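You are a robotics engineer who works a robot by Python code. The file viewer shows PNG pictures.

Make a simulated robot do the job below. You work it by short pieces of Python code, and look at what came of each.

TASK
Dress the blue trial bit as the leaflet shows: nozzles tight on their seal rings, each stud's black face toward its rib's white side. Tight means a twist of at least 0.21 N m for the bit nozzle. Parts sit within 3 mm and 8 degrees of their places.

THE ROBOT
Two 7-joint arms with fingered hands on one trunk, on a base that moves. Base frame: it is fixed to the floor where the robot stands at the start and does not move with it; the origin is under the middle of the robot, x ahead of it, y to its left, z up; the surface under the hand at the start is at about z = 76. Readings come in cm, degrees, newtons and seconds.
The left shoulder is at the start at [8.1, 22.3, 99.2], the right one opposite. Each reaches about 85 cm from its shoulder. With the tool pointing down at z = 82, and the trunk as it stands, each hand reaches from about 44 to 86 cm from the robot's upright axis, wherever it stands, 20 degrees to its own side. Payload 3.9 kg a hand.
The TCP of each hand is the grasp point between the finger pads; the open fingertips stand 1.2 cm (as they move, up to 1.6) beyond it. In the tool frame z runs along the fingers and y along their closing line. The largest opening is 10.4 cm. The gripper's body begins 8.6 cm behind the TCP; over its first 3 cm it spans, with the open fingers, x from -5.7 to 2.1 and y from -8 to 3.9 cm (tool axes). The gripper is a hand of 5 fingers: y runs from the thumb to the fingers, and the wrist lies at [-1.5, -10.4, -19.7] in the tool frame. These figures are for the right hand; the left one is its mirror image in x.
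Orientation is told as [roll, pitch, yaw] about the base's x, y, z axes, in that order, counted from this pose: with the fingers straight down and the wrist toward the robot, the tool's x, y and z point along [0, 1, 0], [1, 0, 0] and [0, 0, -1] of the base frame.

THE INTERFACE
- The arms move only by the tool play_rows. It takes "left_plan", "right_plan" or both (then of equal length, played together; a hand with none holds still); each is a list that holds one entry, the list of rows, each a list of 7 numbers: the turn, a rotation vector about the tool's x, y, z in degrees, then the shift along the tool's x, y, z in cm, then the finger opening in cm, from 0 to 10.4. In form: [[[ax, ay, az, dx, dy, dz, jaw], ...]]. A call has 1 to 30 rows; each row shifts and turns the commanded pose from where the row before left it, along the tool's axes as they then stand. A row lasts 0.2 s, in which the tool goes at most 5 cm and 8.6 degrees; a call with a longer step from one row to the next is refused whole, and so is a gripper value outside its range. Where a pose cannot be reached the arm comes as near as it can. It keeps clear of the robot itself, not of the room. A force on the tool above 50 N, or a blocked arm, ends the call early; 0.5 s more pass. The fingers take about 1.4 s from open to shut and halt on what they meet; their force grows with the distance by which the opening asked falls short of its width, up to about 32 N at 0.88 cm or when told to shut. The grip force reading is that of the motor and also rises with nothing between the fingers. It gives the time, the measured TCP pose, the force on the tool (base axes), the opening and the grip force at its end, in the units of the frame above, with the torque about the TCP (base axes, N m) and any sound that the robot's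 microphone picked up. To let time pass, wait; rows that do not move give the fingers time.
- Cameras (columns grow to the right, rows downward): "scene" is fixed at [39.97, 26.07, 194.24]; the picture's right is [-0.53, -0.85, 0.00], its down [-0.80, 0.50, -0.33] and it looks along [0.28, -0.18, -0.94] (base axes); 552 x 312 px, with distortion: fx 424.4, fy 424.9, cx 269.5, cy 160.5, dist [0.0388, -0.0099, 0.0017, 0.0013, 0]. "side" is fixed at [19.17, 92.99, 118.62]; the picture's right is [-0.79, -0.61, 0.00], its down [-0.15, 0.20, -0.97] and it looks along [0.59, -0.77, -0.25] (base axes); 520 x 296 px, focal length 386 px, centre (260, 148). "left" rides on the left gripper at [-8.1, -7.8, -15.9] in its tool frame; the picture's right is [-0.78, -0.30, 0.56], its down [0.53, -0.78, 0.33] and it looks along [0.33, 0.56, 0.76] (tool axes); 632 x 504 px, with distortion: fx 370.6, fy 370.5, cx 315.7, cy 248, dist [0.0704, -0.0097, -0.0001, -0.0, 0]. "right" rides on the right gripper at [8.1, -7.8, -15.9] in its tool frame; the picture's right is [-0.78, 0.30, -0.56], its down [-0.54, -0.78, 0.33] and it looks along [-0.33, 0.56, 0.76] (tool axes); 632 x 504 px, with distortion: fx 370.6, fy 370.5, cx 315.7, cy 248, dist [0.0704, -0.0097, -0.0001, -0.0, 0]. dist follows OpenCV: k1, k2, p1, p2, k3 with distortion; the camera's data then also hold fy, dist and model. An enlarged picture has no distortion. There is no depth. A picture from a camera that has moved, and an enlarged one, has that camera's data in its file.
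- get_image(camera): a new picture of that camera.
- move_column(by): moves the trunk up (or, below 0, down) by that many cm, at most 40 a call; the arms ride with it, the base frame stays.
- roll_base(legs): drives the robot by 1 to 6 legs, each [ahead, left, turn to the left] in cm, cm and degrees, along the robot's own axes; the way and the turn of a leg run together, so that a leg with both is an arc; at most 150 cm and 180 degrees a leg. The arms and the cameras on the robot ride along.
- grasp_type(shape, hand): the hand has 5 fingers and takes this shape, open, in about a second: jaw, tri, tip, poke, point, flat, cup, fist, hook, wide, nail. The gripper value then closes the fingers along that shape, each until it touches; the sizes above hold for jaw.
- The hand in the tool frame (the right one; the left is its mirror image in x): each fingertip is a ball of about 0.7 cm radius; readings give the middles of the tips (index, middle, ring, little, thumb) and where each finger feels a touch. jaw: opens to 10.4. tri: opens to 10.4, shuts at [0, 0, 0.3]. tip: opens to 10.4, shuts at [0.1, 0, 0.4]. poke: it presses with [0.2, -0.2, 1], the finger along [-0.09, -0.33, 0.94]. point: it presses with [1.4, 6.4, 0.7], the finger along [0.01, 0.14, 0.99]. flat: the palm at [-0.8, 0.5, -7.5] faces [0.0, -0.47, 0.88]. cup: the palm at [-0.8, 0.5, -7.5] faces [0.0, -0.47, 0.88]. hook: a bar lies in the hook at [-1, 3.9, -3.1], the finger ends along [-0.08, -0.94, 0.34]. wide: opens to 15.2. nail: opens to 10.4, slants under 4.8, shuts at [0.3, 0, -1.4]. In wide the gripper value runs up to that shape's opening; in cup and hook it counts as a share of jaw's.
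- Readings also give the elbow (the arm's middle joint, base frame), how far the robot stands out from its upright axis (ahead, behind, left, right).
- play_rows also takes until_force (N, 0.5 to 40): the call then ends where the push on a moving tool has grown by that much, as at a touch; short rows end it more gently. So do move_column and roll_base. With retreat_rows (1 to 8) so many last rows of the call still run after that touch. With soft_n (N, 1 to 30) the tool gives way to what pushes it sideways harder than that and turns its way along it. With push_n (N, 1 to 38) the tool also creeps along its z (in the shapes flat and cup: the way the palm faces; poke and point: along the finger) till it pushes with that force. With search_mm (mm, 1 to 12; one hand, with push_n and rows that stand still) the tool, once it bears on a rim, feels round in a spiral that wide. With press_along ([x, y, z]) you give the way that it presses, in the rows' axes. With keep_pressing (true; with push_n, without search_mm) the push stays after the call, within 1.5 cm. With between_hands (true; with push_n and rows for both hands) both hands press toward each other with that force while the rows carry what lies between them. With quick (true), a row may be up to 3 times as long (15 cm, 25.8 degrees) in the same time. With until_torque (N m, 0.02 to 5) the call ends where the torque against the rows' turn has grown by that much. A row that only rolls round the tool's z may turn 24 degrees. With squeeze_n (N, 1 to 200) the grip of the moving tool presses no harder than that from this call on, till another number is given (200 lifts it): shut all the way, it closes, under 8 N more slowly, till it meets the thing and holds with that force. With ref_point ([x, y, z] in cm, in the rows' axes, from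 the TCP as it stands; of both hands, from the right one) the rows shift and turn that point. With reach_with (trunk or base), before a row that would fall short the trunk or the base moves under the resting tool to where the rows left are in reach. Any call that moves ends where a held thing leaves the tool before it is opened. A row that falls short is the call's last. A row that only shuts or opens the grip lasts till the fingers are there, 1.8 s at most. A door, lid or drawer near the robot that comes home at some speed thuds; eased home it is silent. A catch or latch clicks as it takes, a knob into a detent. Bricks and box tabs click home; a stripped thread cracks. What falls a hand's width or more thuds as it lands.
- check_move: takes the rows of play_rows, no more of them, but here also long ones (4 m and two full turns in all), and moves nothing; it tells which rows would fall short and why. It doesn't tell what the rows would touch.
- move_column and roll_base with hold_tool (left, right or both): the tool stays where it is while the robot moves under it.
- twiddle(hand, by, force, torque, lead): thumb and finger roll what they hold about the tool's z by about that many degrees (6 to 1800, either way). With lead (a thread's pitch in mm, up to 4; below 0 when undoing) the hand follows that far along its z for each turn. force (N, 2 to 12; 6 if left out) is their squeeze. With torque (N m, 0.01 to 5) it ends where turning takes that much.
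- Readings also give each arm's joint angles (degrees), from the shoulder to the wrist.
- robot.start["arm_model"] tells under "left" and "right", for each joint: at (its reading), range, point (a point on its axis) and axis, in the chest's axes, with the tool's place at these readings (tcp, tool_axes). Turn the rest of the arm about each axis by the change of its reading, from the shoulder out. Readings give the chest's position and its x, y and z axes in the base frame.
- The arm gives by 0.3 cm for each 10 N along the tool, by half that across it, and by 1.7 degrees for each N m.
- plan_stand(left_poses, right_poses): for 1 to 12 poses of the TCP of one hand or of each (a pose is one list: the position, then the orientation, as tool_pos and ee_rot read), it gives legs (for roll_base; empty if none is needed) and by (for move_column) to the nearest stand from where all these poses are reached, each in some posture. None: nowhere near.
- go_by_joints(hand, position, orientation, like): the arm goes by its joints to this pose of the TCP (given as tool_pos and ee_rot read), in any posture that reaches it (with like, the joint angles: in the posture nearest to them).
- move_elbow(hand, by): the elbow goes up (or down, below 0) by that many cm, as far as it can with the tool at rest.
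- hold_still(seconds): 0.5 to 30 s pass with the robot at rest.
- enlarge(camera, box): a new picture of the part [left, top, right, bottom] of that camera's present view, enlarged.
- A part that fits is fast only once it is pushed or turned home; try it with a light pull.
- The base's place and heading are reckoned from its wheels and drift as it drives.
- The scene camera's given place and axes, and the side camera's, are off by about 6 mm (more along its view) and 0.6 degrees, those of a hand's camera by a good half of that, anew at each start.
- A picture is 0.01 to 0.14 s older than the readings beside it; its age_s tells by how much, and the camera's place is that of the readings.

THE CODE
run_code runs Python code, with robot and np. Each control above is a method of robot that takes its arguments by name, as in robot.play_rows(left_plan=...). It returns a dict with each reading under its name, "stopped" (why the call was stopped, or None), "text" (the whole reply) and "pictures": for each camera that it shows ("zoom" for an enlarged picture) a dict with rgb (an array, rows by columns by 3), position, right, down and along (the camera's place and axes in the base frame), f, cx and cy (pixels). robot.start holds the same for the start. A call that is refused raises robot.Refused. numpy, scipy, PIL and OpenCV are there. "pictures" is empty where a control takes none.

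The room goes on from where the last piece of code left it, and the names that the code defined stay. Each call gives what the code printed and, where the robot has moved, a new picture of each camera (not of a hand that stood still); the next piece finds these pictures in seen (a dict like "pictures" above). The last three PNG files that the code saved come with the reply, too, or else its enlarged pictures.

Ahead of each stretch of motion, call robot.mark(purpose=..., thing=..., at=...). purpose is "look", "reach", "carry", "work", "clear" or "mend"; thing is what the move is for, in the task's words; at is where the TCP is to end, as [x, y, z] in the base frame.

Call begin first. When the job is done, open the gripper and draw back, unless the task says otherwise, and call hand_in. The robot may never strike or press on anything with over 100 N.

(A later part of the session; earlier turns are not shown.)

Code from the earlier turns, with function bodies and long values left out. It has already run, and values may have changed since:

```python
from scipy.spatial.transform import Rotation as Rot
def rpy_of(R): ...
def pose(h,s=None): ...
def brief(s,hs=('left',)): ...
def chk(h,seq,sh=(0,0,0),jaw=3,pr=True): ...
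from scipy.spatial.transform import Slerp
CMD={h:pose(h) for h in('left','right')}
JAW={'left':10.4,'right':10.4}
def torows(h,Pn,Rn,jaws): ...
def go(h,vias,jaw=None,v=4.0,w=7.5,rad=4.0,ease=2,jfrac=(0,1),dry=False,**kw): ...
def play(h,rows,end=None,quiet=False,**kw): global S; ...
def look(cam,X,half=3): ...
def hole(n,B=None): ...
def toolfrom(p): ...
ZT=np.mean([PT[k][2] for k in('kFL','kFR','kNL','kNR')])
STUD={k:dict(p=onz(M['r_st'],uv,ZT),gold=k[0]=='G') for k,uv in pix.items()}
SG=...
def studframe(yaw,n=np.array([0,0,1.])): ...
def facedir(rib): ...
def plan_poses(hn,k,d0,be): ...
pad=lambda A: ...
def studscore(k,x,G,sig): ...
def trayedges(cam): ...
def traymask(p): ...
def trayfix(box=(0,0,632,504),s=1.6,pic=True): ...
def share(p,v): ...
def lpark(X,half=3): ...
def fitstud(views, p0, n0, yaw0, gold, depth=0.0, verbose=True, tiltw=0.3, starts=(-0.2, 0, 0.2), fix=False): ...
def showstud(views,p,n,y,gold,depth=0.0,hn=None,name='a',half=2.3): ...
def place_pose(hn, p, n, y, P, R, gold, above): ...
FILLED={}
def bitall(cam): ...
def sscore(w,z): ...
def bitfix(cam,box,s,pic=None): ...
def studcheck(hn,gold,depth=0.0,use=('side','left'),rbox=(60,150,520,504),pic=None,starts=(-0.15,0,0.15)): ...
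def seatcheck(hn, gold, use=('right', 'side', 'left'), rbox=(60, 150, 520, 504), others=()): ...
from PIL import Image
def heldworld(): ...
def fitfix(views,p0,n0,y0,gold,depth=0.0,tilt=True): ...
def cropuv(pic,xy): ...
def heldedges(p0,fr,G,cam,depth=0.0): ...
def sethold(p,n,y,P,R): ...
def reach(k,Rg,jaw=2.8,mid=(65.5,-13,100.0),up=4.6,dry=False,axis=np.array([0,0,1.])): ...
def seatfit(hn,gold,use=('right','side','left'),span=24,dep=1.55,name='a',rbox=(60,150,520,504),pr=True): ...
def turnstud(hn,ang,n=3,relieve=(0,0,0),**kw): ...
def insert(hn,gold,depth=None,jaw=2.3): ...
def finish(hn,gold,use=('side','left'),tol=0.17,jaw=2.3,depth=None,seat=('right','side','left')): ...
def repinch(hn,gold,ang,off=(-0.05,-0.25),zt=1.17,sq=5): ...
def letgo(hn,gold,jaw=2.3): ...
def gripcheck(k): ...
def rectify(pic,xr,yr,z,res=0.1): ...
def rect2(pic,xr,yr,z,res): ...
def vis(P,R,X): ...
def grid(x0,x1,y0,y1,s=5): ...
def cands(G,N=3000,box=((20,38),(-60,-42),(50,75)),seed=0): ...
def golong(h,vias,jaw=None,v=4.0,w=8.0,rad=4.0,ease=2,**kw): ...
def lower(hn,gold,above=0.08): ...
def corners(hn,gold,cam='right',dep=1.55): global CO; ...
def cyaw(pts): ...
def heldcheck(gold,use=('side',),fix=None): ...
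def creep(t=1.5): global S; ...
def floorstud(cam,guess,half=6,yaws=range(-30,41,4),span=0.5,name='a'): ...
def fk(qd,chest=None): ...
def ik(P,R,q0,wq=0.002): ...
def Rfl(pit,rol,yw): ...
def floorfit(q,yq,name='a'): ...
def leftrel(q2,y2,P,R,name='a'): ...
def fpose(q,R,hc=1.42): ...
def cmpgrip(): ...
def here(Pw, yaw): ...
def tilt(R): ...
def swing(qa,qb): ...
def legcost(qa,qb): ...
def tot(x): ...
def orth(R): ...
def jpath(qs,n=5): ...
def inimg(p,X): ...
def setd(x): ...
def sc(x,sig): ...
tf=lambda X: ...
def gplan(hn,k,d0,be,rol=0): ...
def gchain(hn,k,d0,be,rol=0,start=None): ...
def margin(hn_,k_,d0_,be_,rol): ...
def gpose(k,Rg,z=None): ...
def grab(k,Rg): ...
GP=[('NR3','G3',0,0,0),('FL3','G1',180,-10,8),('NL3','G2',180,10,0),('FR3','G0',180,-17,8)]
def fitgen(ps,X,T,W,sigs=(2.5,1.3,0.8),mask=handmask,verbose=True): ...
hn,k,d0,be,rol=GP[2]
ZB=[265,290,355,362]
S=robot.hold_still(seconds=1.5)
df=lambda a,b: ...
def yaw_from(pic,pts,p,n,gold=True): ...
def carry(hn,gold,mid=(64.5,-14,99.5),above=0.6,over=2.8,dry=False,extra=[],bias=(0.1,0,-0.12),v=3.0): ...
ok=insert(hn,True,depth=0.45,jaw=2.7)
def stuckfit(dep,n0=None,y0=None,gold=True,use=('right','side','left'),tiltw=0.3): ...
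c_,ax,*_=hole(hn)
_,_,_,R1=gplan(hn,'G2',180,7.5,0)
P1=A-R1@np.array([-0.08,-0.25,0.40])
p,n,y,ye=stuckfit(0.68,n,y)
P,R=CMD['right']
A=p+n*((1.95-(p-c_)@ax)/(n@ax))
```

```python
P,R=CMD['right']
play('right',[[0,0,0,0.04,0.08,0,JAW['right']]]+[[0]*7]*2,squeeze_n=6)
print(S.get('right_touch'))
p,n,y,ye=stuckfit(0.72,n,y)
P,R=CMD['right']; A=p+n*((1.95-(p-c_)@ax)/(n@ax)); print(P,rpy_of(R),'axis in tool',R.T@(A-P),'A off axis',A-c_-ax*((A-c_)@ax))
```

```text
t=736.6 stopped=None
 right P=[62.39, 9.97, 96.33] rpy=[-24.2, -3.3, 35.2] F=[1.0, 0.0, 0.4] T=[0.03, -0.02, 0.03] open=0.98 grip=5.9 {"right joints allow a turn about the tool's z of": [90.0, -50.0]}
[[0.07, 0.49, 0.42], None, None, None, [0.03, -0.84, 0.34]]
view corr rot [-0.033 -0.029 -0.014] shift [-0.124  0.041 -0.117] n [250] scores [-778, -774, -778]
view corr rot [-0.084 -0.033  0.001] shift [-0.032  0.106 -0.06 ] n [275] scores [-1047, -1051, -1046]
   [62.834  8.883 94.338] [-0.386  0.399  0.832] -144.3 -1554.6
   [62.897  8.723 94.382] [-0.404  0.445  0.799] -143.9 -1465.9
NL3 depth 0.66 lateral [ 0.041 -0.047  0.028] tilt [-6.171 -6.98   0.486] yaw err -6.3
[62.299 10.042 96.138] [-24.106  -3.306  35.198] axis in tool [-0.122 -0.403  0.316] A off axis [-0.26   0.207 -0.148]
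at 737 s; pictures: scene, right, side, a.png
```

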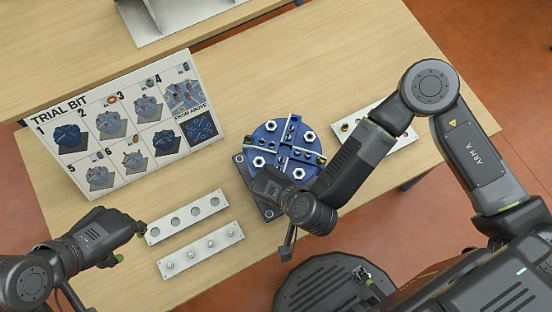

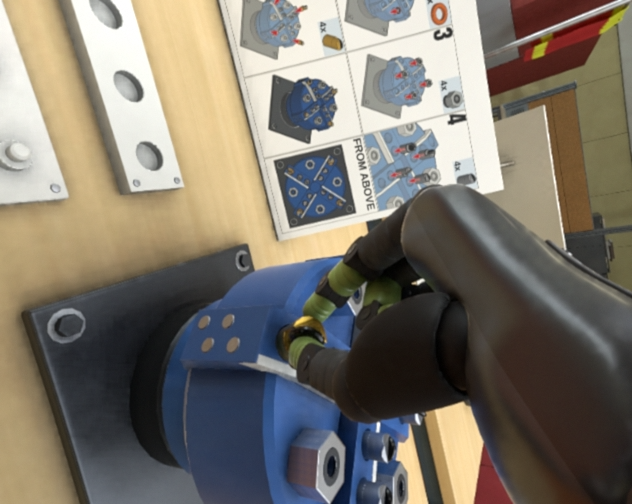

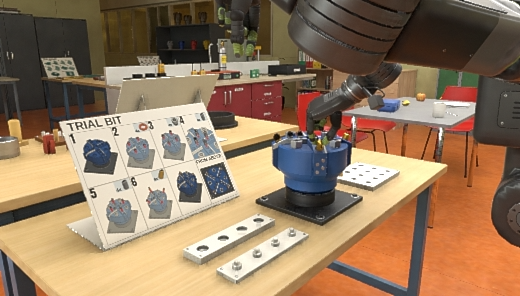

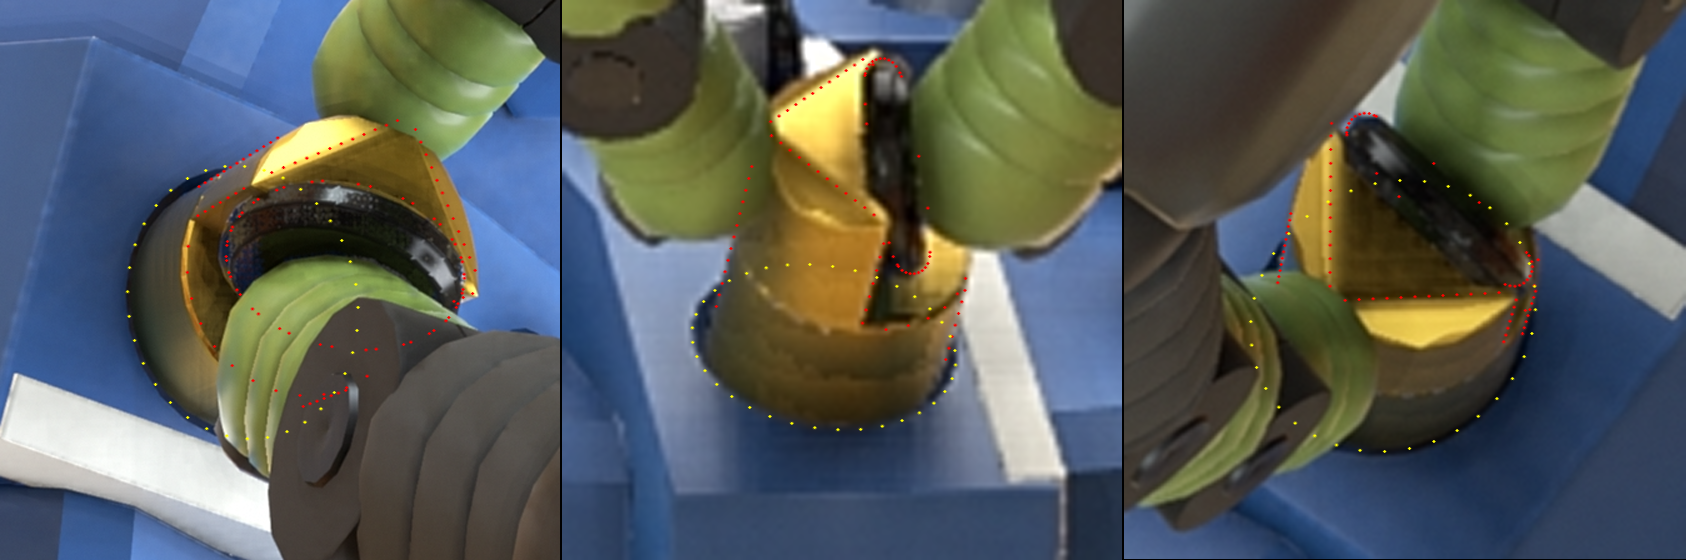

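```python
P,R=CMD['right']; off=A-c_-ax*((A-c_)@ax); A0=A-off
Pn=[];Rn=[]
for a,b,dz in ((0.5,0.4,0),(1,0.8,0),(1,1,0.1),(1,1,0.35),(1,1,0.6),(1,1,0.85)):
    D=Rot.from_rotvec(ax*np.radians(7.0)*b).as_matrix(); Pn.append(A+D@(P-A)-off*a-ax*dz); Rn.append(D@R)
rows,end=torows('right',Pn,Rn,[0]*6)
play('right',rows+[[0]*7]*2,end,until_force=5); print(S.get('right_touch'))
p,n,y,ye=stuckfit(1.5,ax,-138,tiltw=1)
P,R=CMD['right']; print(P,rpy_of(R),(P-c_)@ax)
```

```text
t=738.3 stopped=None
 right P=[62.94, 9.66, 95.79] rpy=[-24.4, 0.0, 41.5] F=[-0.3, -0.1, 0.6] T=[0.03, -0.03, -0.01] open=0.97 grip=6.4 {"right joints allow a turn about the tool's z of": [110.0, -40.0]}
  err [0.186 0.06  0.298] [-0.366  0.239 -0.08 ]
[[0.2, 0.53, 0.38], None, None, None, [0.04, -0.83, 0.35]]
view corr rot [ 0.002  0.    -0.004] shift [-0.088 -0.131 -0.112] n [188] scores [-568, -570, -569]
view corr rot [-0.014 -0.044 -0.031] shift [ 0.001  0.048 -0.05 ] n [284] scores [-1079, -1081, -1082]
   [63.285  8.578 93.599] [-0.361  0.307  0.881] -136.6 -1268.4
   [63.059  8.593 93.501] [-0.267  0.295  0.917] -137.7 -1248.6
NL3 depth 1.56 lateral [ 0.224 -0.003  0.069] tilt [-0.518 -4.909  1.5  ] yaw err 0.8
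[62.757  9.614 95.518] [-24.306  -0.193  41.609] 1.4454311810429885
at 738 s; pictures: scene, right, side, a.png
```

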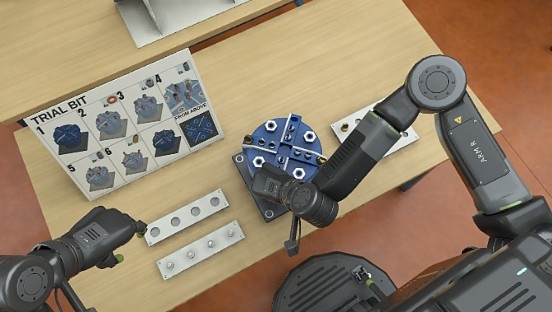

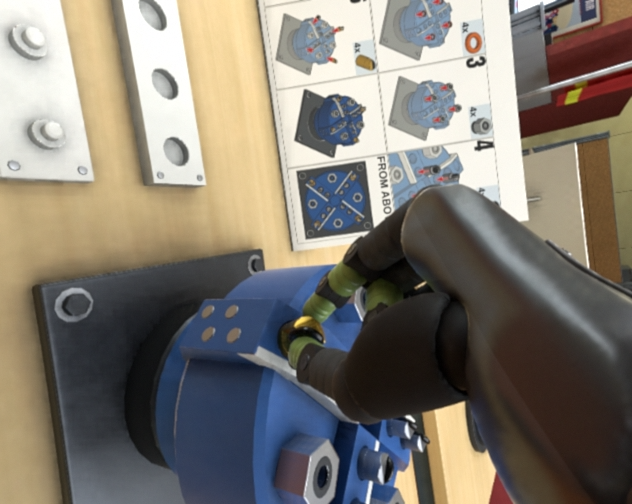

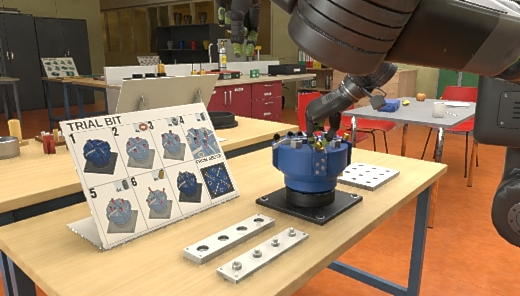

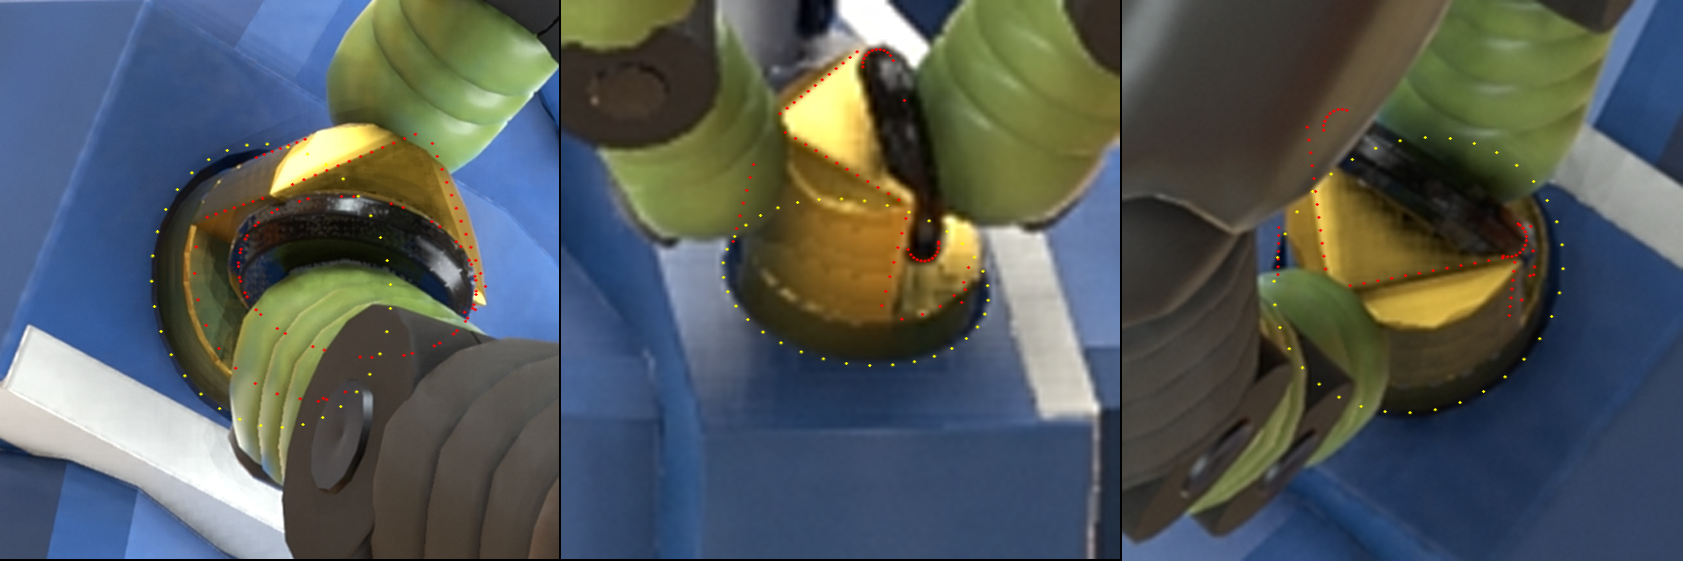

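```python
letgo(hn,True,jaw=2.7)
seatfit(hn,True,use=('right','side','left'),name='b')
p,n,y,ye=stuckfit(1.55,ax,-138,tiltw=3)
import shutil; shutil.copy('a.png','c.png')
corners(hn,True)
```

```text
t=740.3 stopped=None
 right P=[62.94, 9.68, 95.83] rpy=[-24.5, -0.2, 41.7] F=[0.3, 0.1, -0.3] T=[0.02, -0.02, 0.0] open=2.46 grip=0.2 {"right joints allow a turn about the tool's z of": [110.0, -40.0]}
view corr rot [-0.001  0.002 -0.007] shift [-0.1  -0.12 -0.1 ] n [167] scores [-490, -490, -491]
view corr rot [-0.004 -0.043 -0.061] shift [ 0.01   0.066 -0.037] n [281] scores [-1069, -1067, -1071]
NL3 yaw err 2.0 per view [(np.float64(2.0), 488, 118), (np.float64(1.0), 672, 91), (np.float64(6.0), 380, 35)] shifts [0.04, 0.01, 0.07]
view corr rot [0.058 0.011 0.038] shift [-0.202 -0.031 -0.013] n [165] scores [-497, -494, -495]
view corr rot [ 0.02  -0.116 -0.035] shift [-0.049  0.078 -0.009] n [282] scores [-1066, -1063, -1070]
   [63.146  8.642 93.521] [-0.278  0.299  0.913] -135.9 -1578.1
   [63.148  8.644 93.515] [-0.274  0.299  0.914] -135.9 -1567.0
NL3 depth 1.58 lateral [ 0.014  0.073 -0.02 ] tilt [ 0.463 -0.053  0.158] yaw err 2.1
view corr rot [-0.004 -0.    -0.004] shift [-0.102 -0.119 -0.098] n [168] scores [-493, -494, -495]
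at 740 s; pictures: scene, right, side, b.png, c.png, a.png
```

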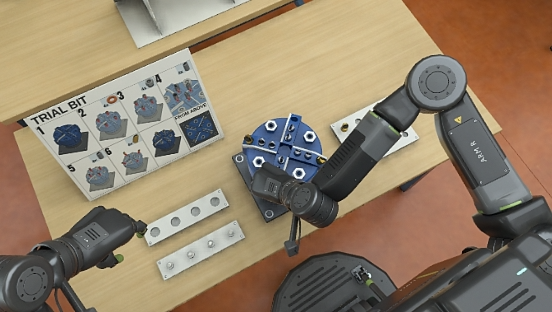

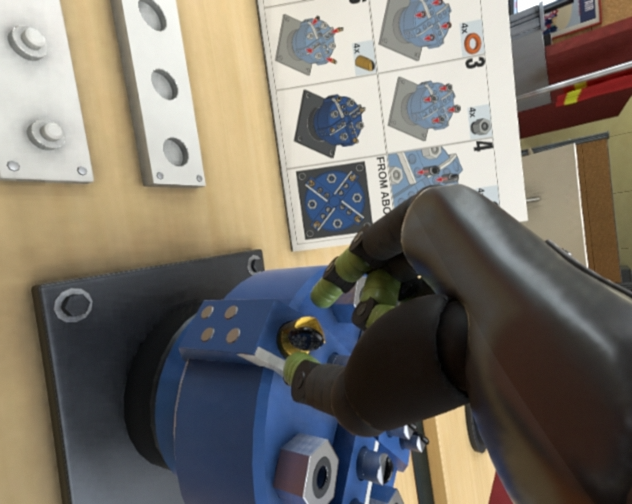

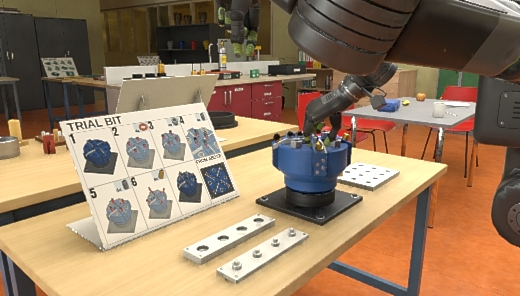

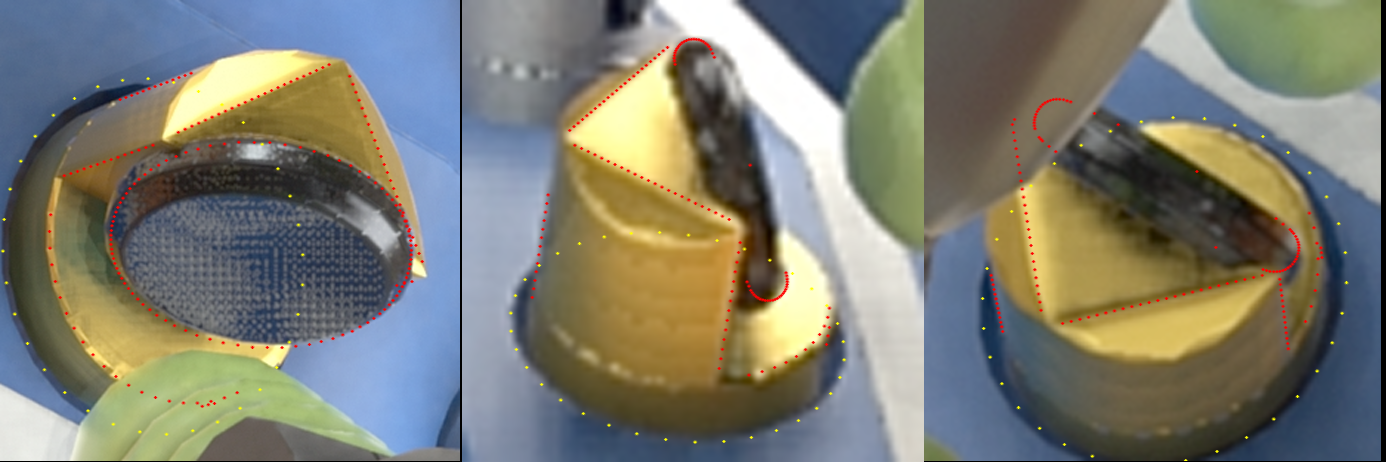

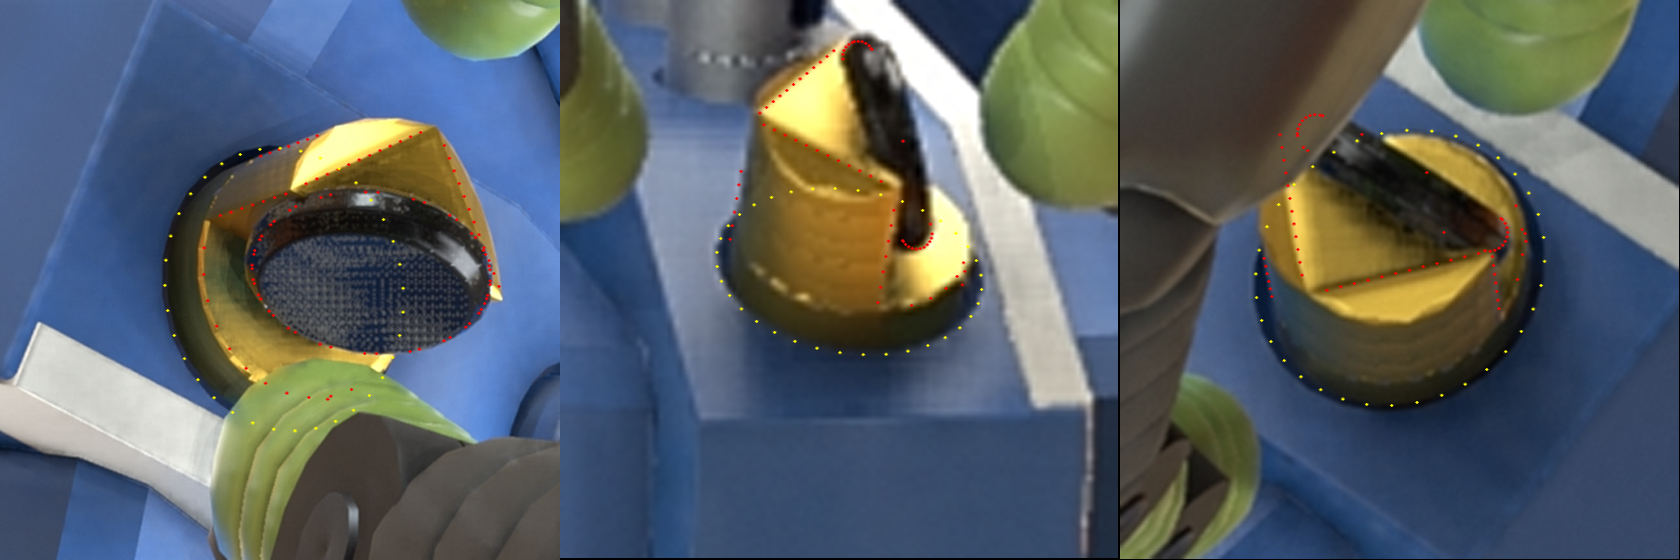

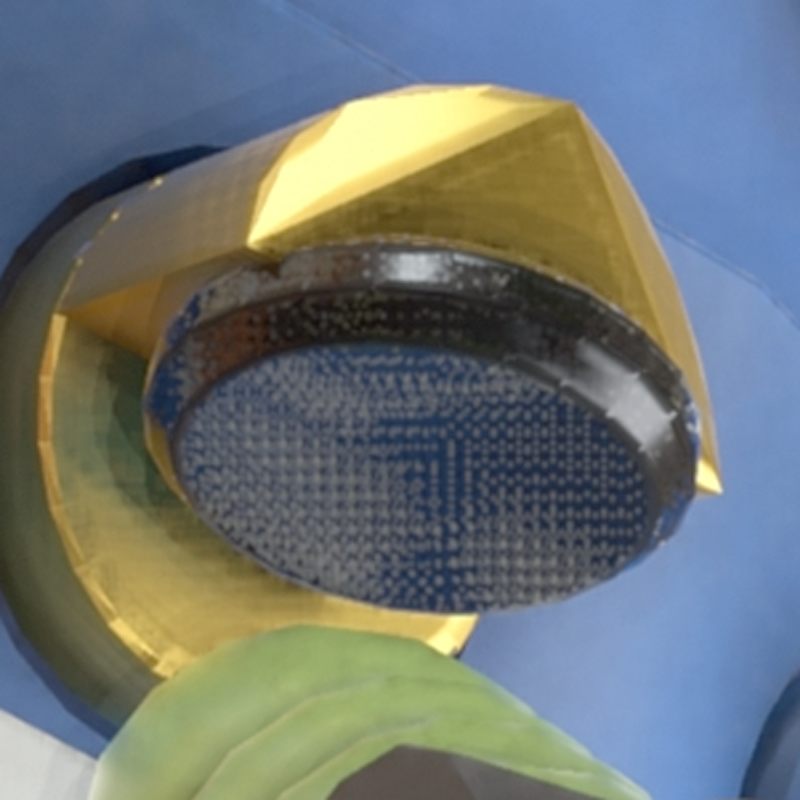

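```python
cyaw([(247,243),(722,493),(575,102)])
prev=hn
hn,k,d0,be,rol=GP[3]
yg,yp,Rg,Rp=gplan(hn,k,d0,be,rol); Dx=Rot.from_euler('x',-3,degrees=True).as_matrix(); Rg=Rg@Dx; Rp=Rp@Dx
def gpose(k,Rg,z=None): return np.r_[STUD[k]['p'][:2],ZT+0.70]-Rg@np.array([-0.16,0.0,0.33])
Pg=gpose(k,Rg)
print(hn,k,rpy_of(Rg),rpy_of(Rp),Pg,'cam',Pg+Rg@np.array([8.1,-7.8,-15.9]),'tips',Pg+Rg@np.array([0.03,1.3,0.39]),Pg+Rg@np.array([0,-1.5,0.27]))
reach(k,Rg,jaw=3.1,mid=(65,-12,101),axis=hole(prev)[1],up=5,dry=True)
Pp=hole(hn)[0]+hole(hn)[1]*1.1
chk('right',[((65,-12,101),Slerp([0,1],Rot.from_matrix([CMD['right'][1],Rg]))(0.5).as_matrix()),(Pg+[0,0,8],Rg),(Pg,Rg),(Pg+[0,0,7],Rg),((73,-16,100),Slerp([0,1],Rot.from_matrix([Rg,Rp]))(0.55).as_matrix()),(Pp+hole(hn)[1]*5,Rp),(Pp,Rp)])
```

```text
chord err 2.1 len 1.9 mid [-0.046  0.014 -0.019] apex err 0.3 0.97
FR3 G0 [ 8.011 -2.971 -6.613] [ -15.374    4.045 -121.718] [ 70.81  -20.536  78.682] cam [ 62.873 -13.772  95.129] tips [ 72.129 -20.605  78.368] [ 69.341 -20.328  78.337]
16 rows; every row is in reach
   every row is in reach
at 740 s; pictures: scene, side
```

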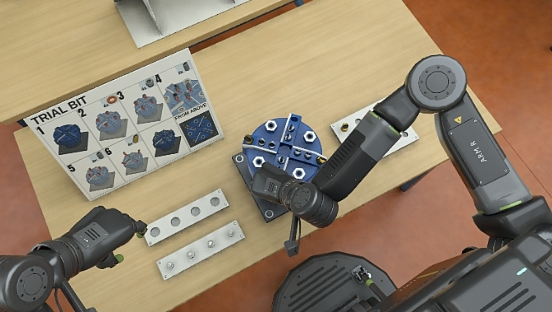

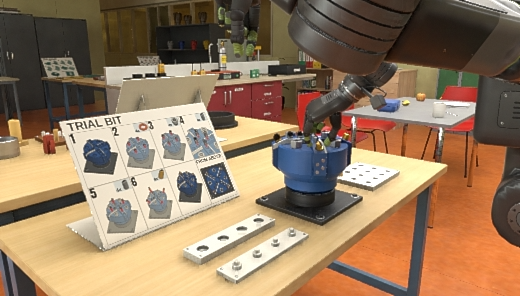

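```python
ok=reach(k,Rg,jaw=3.1,mid=(65,-12,101),axis=hole(prev)[1],up=5)
print(ok)
P,R,v=trayfix(pic=False)
p0=np.r_[STUD[k]['p'][:2],ZT]
views=[(share(look('right',p0+[0,0,0.7],2.6),v),1)]
p,n,y=fitstud(views,p0,np.array([0,0,1.]),STUD[k]['yaw'],True,0.8,starts=(0,),tiltw=3); showstud(views,p,n,y,True,0.8,None,half=3); print(STUD[k])
```

```text
t=744.5 stopped=None
 right P=[70.7, -20.51, 82.24] rpy=[8.0, -2.7, -6.6] F=[0.0, -0.1, 0.8] T=[0.0, 0.02, -0.05] open=2.94 grip=0.0 {"right joints allow a turn about the tool's z of": [310.0, -50.0]}
  err [-0.11   0.026  0.358] [0.02  0.27  0.013]
view corr rot [0.044 0.007 0.098] shift [-0.06   0.105 -0.13 ] n [232] scores [-745, -744, -745]
tool [ 70.751 -20.391  82.113] [ 8.145 -2.935 -6.545]
to correct [ 0.059 -0.145 -0.231]
True
view corr rot [0.046 0.024 0.098] shift [-0.058  0.103 -0.133] n [231] scores [-748, -742, -746]
tool [ 70.753 -20.393  82.11 ] [ 8.146 -2.918 -6.545]
   [ 70.88  -20.801  77.645] [-0.041  0.059  0.997] 156.6 -560.7
{'p': array([ 70.815, -20.65 ,  77.633]), 'gold': True, 'yaw': np.float64(156.80455933708745)}
at 745 s; pictures: scene, right, side, c.png, a.png
```

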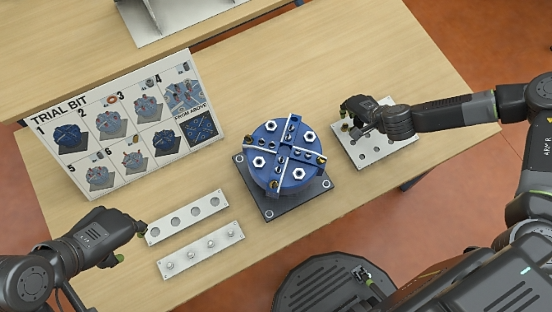

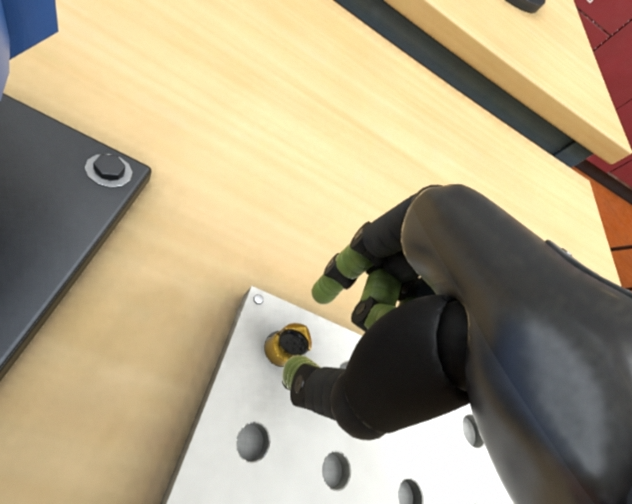

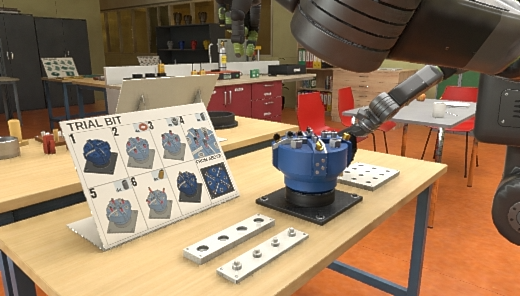

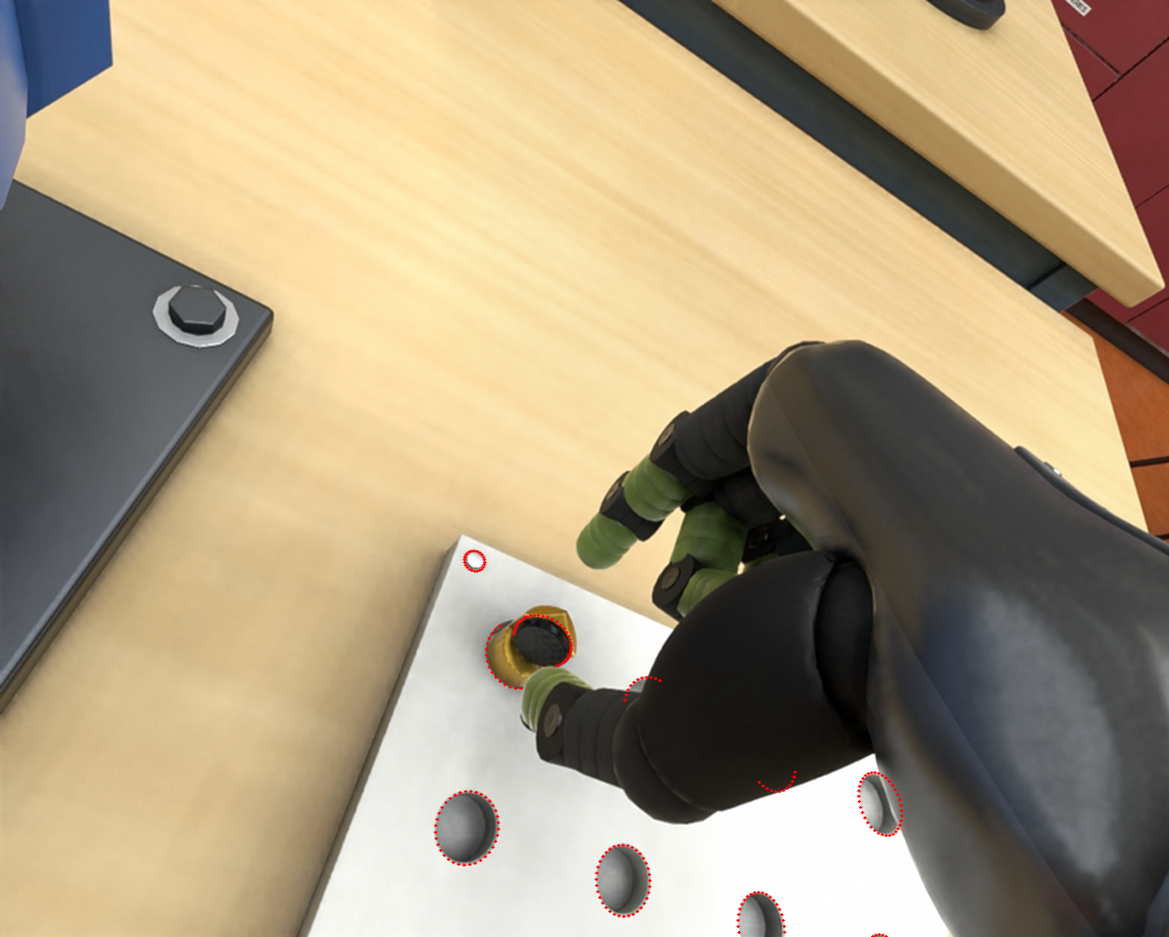

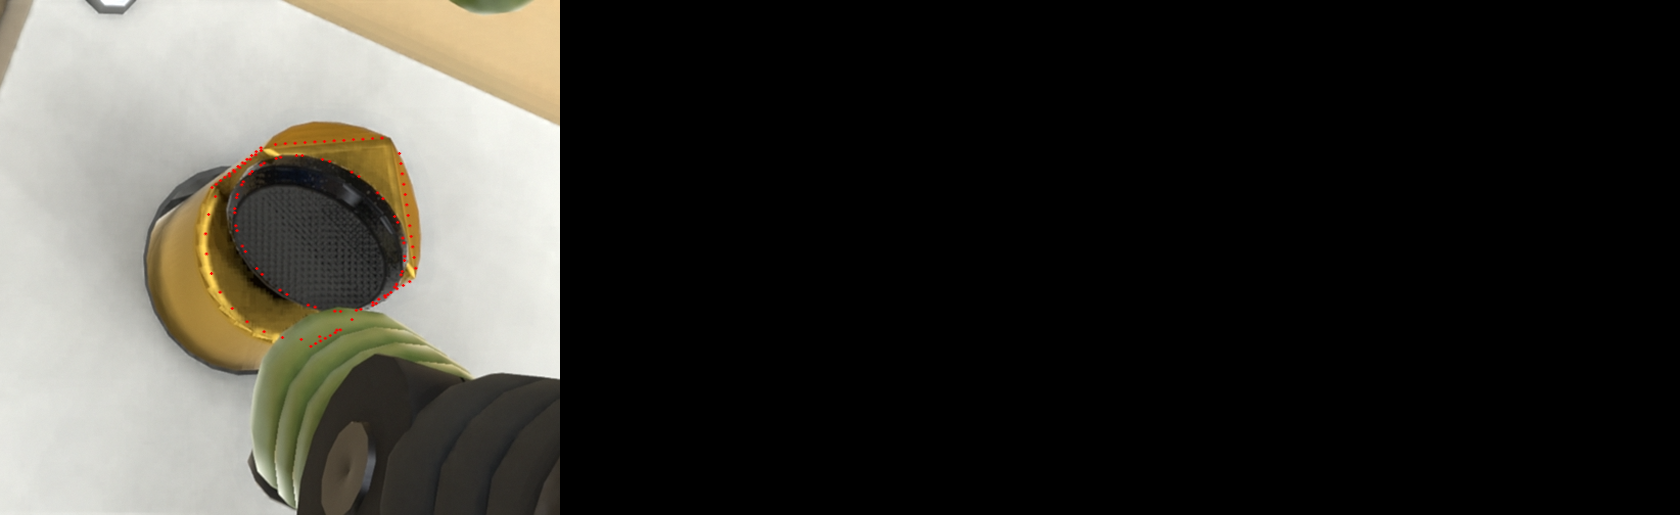

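```python
ok=grab(k,Rg); print(ok, S.get('right_touch'))
Z0=robot.enlarge(camera='right',box=ZB)['pictures']['zoom']['rgb']
```

```text
t=746.3 stopped=None
 right P=[70.89, -20.69, 78.87] rpy=[7.9, -2.9, -6.7] F=[-1.6, -1.3, 4.9] T=[-0.02, 0.08, 0.01] open=2.95 grip=0.1 {"right joints allow a turn about the tool's z of": [320.0, -70.0]}
  err [ 0.08  -0.154  0.088] [-0.102  0.083 -0.092]
view corr rot [-0.037  0.032  0.001] shift [0.043 0.091 0.015] n [173] scores [-562, -564, -564]
tool [ 70.861 -20.481  78.796] [ 8.107 -2.876 -6.57 ]
last step [-0.051 -0.055 -0.114]
t=748.6 stopped=None
 right P=[70.9, -20.76, 78.87] rpy=[7.9, -2.9, -6.7] F=[0.7, 1.0, 4.8] T=[0.02, 0.06, 0.0] open=1.14 grip=8.1 {"right joints allow a turn about the tool's z of": [320.0, -70.0]}
view corr rot [-0.067 -0.005  0.051] shift [-0.074  0.142 -0.051] n [147] scores [-503, -503, -503]
tool [ 70.871 -20.583  78.764] [ 8.176 -2.93  -6.522]
in tool [-0.232 -0.106  1.105] tips [0.14, 1.24, 0.5] [0.03, -1.69, 0.29]
True [[0.04, 0.67, 0.32], None, None, None, [-0.15, -1.41, 0.56]]
at 749 s; pictures: scene, right, side, a.png
```

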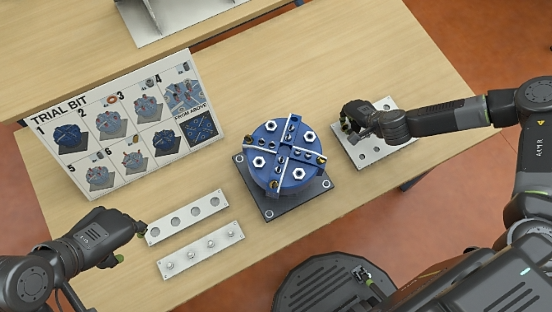

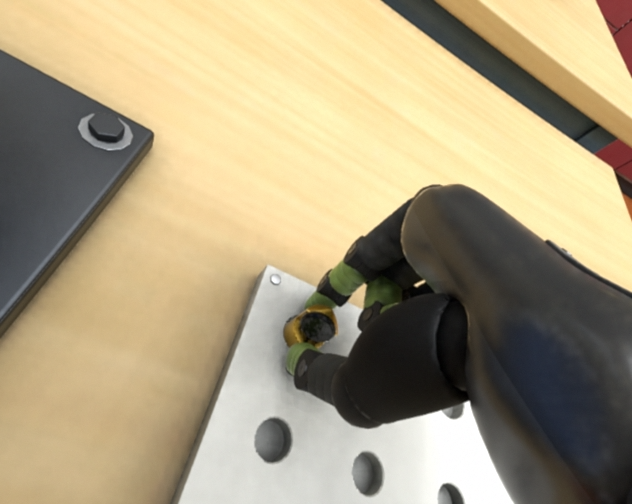

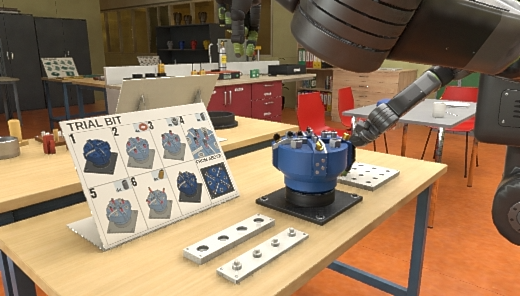

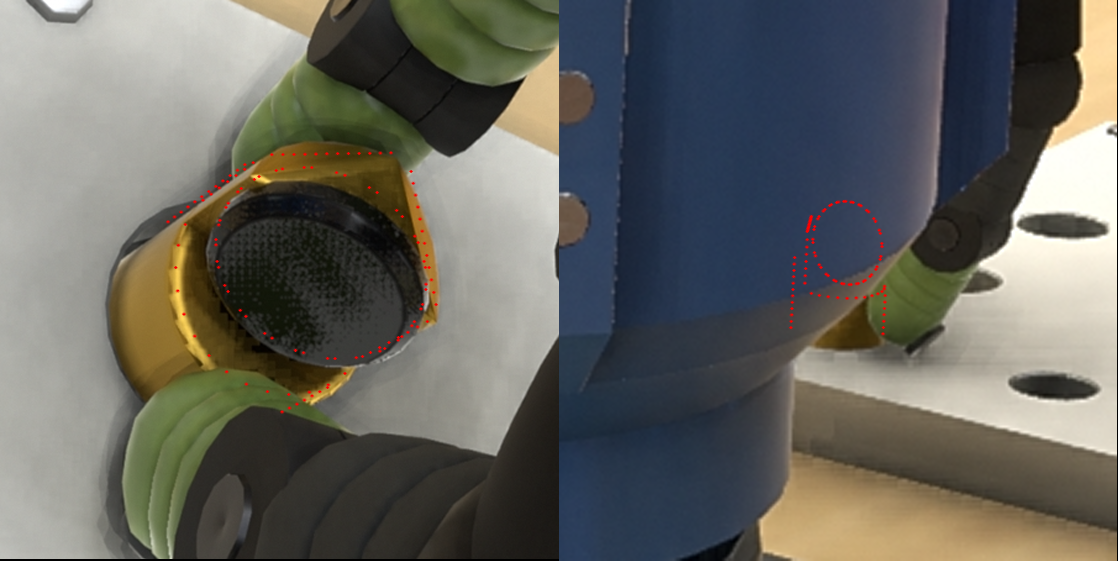

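```python
P,R=CMD['right']
robot.mark(purpose='carry',thing='gold stud',at=[float(x) for x in hole(hn)[0]+hole(hn)[1]*1.1])
go('right',[(P+[0,0,1.1],R)],v=0.4,ease=0)
print(S['right_fingertips'],S.get('right_touch'))
Z1=robot.enlarge(camera='right',box=ZB)['pictures']['zoom']['rgb']
S=robot.hold_still(seconds=1.0); brief(S,('right',)); print(S['right_fingertips'],S.get('right_touch'))
Z2=robot.enlarge(camera='right',box=ZB)['pictures']['zoom']['rgb']
Image.fromarray(np.vstack([np.hstack([Z0,Z2]),np.hstack([df(Z0,Z1),df(Z1,Z2)])])).save('b.png')
o_=heldcheck(True,use=())
```

```text
t=749.7 stopped=None
 right P=[71.03, -20.67, 79.61] rpy=[7.9, -2.8, -6.7] F=[-0.1, -0.7, 0.5] T=[-0.01, -0.02, 0.03] open=1.01 grip=3.2 {"right joints allow a turn about the tool's z of": [310.0, -70.0]}
  err [ 0.159 -0.087 -0.254] [-0.259  0.161 -0.192]
[[0.14, 1.24, 0.5], [-0.81, -0.26, -5.81], [-2.47, -0.55, -6.59], [-3.62, -0.57, -6.97], [0.05, -1.86, 0.25]] [[0.14, 0.77, 0.43], None, None, None, [0.0, -1.25, 0.37]]
t=750.7 stopped=None
 right P=[71.07, -20.68, 79.62] rpy=[8.0, -2.8, -6.7] F=[1.0, -0.2, -1.4] T=[-0.01, 0.0, 0.01] open=1.1 grip=3.9 
[[0.14, 1.24, 0.5], [-0.81, -0.27, -5.58], [-2.51, -0.58, -6.25], [-3.72, -0.68, -6.82], [0.05, -1.86, 0.25]] [[0.13, 0.7, 0.39], None, None, None, [-0.02, -1.23, 0.34]]
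view corr rot [-0.062 -0.054  0.043] shift [-0.049  0.046 -0.146] n [152] scores [-517, -516, -514]
tool [ 70.933 -20.569  79.528] [ 8.082 -2.906 -6.604]
   [ 70.922 -20.771  77.851] [ 0.017 -0.029  0.999] 157.1 -667.4
   [ 70.937 -20.875  77.936] [-0.005  0.031  1.   ] 157.1 -634.3
in tool [-0.436 -0.073  1.631] [ 0.114  0.071 -0.991] tips [0.14, 1.24, 0.5] [0.05, -1.86, 0.25]
at 751 s; pictures: scene, right, side, b.png, a.png
```

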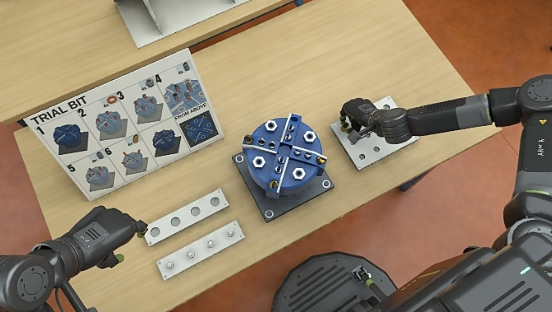

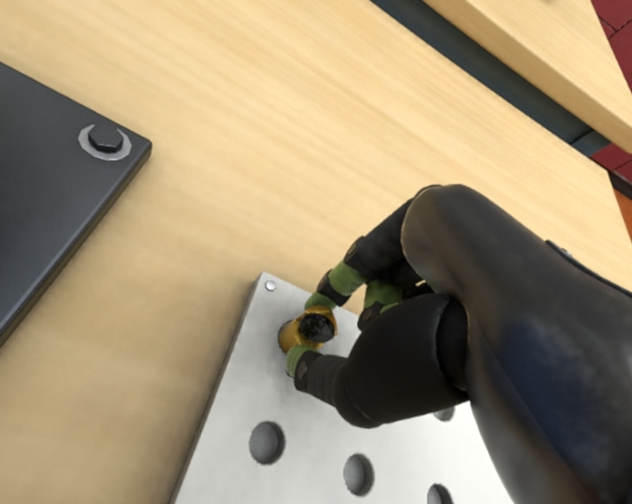

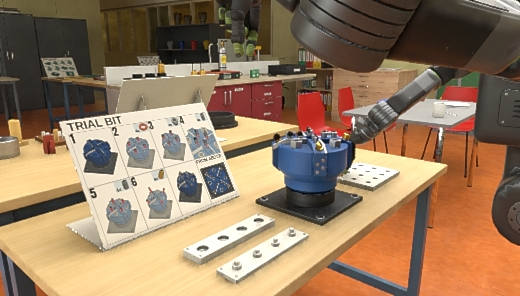

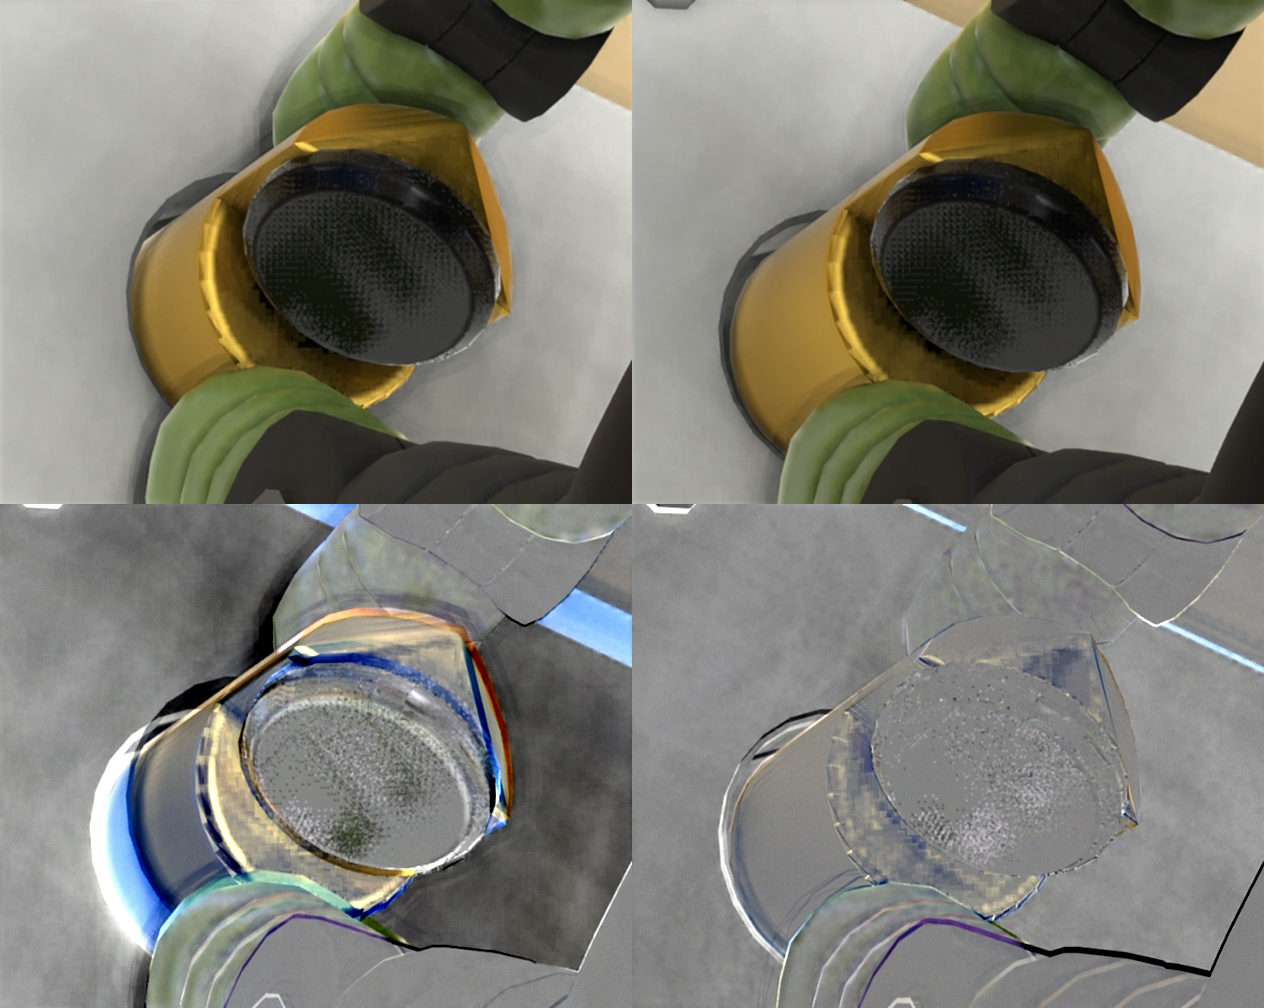

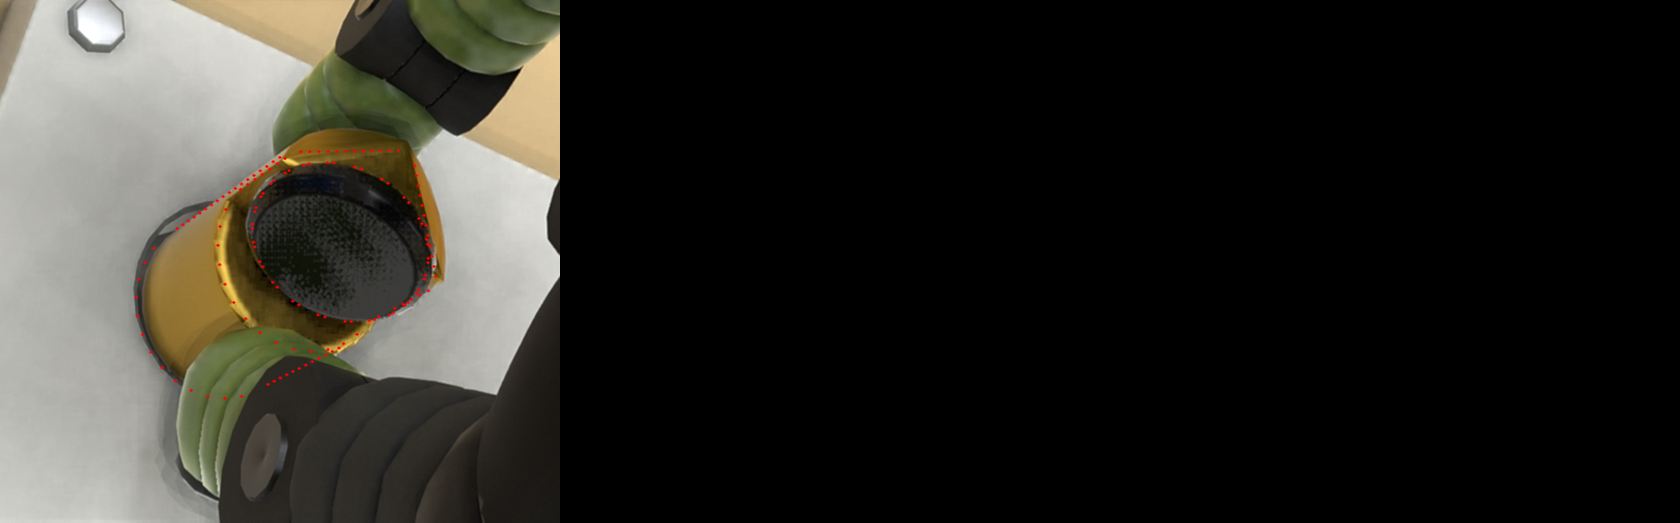

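```python
P,R=pose('right'); d=R.T@np.array([-0.06,0,-0.66])
robot.mark(purpose='mend',thing='gold stud',at=[float(x) for x in P+[0,0,-0.66]])
play('right',[[0,0,0,*map(float,d/2),0]]*2+[[0,0,0,0,0,0,2.4]],until_force=4,squeeze_n=8)
P,R,v=trayfix(pic=False); p0=np.r_[STUD[k]['p'][:2],ZT]; print('axis in tool at contact',R.T@(p0+[0,0,0.78]-P), S['right_fingertips'], S.get('right_touch'))
views=[(share(look('right',p0+[0,0,0.7],2.6),v),1)]
p,n,y=fitstud(views,p0,np.array([0,0,1.]),STUD[k]['yaw'],True,0.8,starts=(0,),tiltw=3); showstud(views,p,n,y,True,0.8,None,half=3); print('fit in tool',R.T@(p+n*0.78-P))
```

```text
t=752.6 stopped=None
 right P=[70.9, -20.67, 79.02] rpy=[8.0, -2.8, -6.7] F=[0.3, -0.3, 0.3] T=[-0.02, -0.03, 0.0] open=2.38 grip=0.0 {"right joints allow a turn about the tool's z of": [320.0, -70.0]}
view corr rot [-0.042 -0.019  0.008] shift [-0.03   0.004 -0.052] n [150] scores [-526, -526, -526]
tool [ 70.785 -20.571  78.947] [ 8.049 -2.873 -6.613]
axis in tool at contact [-0.15   0.013  0.519] [[0.01, 2.05, 0.38], [-0.91, -0.48, -4.94], [-2.52, -0.69, -5.54], [-3.64, -0.92, -6.34], [-0.03, -1.94, 0.31]] None
   [ 70.924 -20.888  77.131] [0.017 0.02  1.   ] 157.3 -657.6
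fit in tool [-0.426  0.134  0.994]
at 753 s; pictures: scene, right, side, a.png
```

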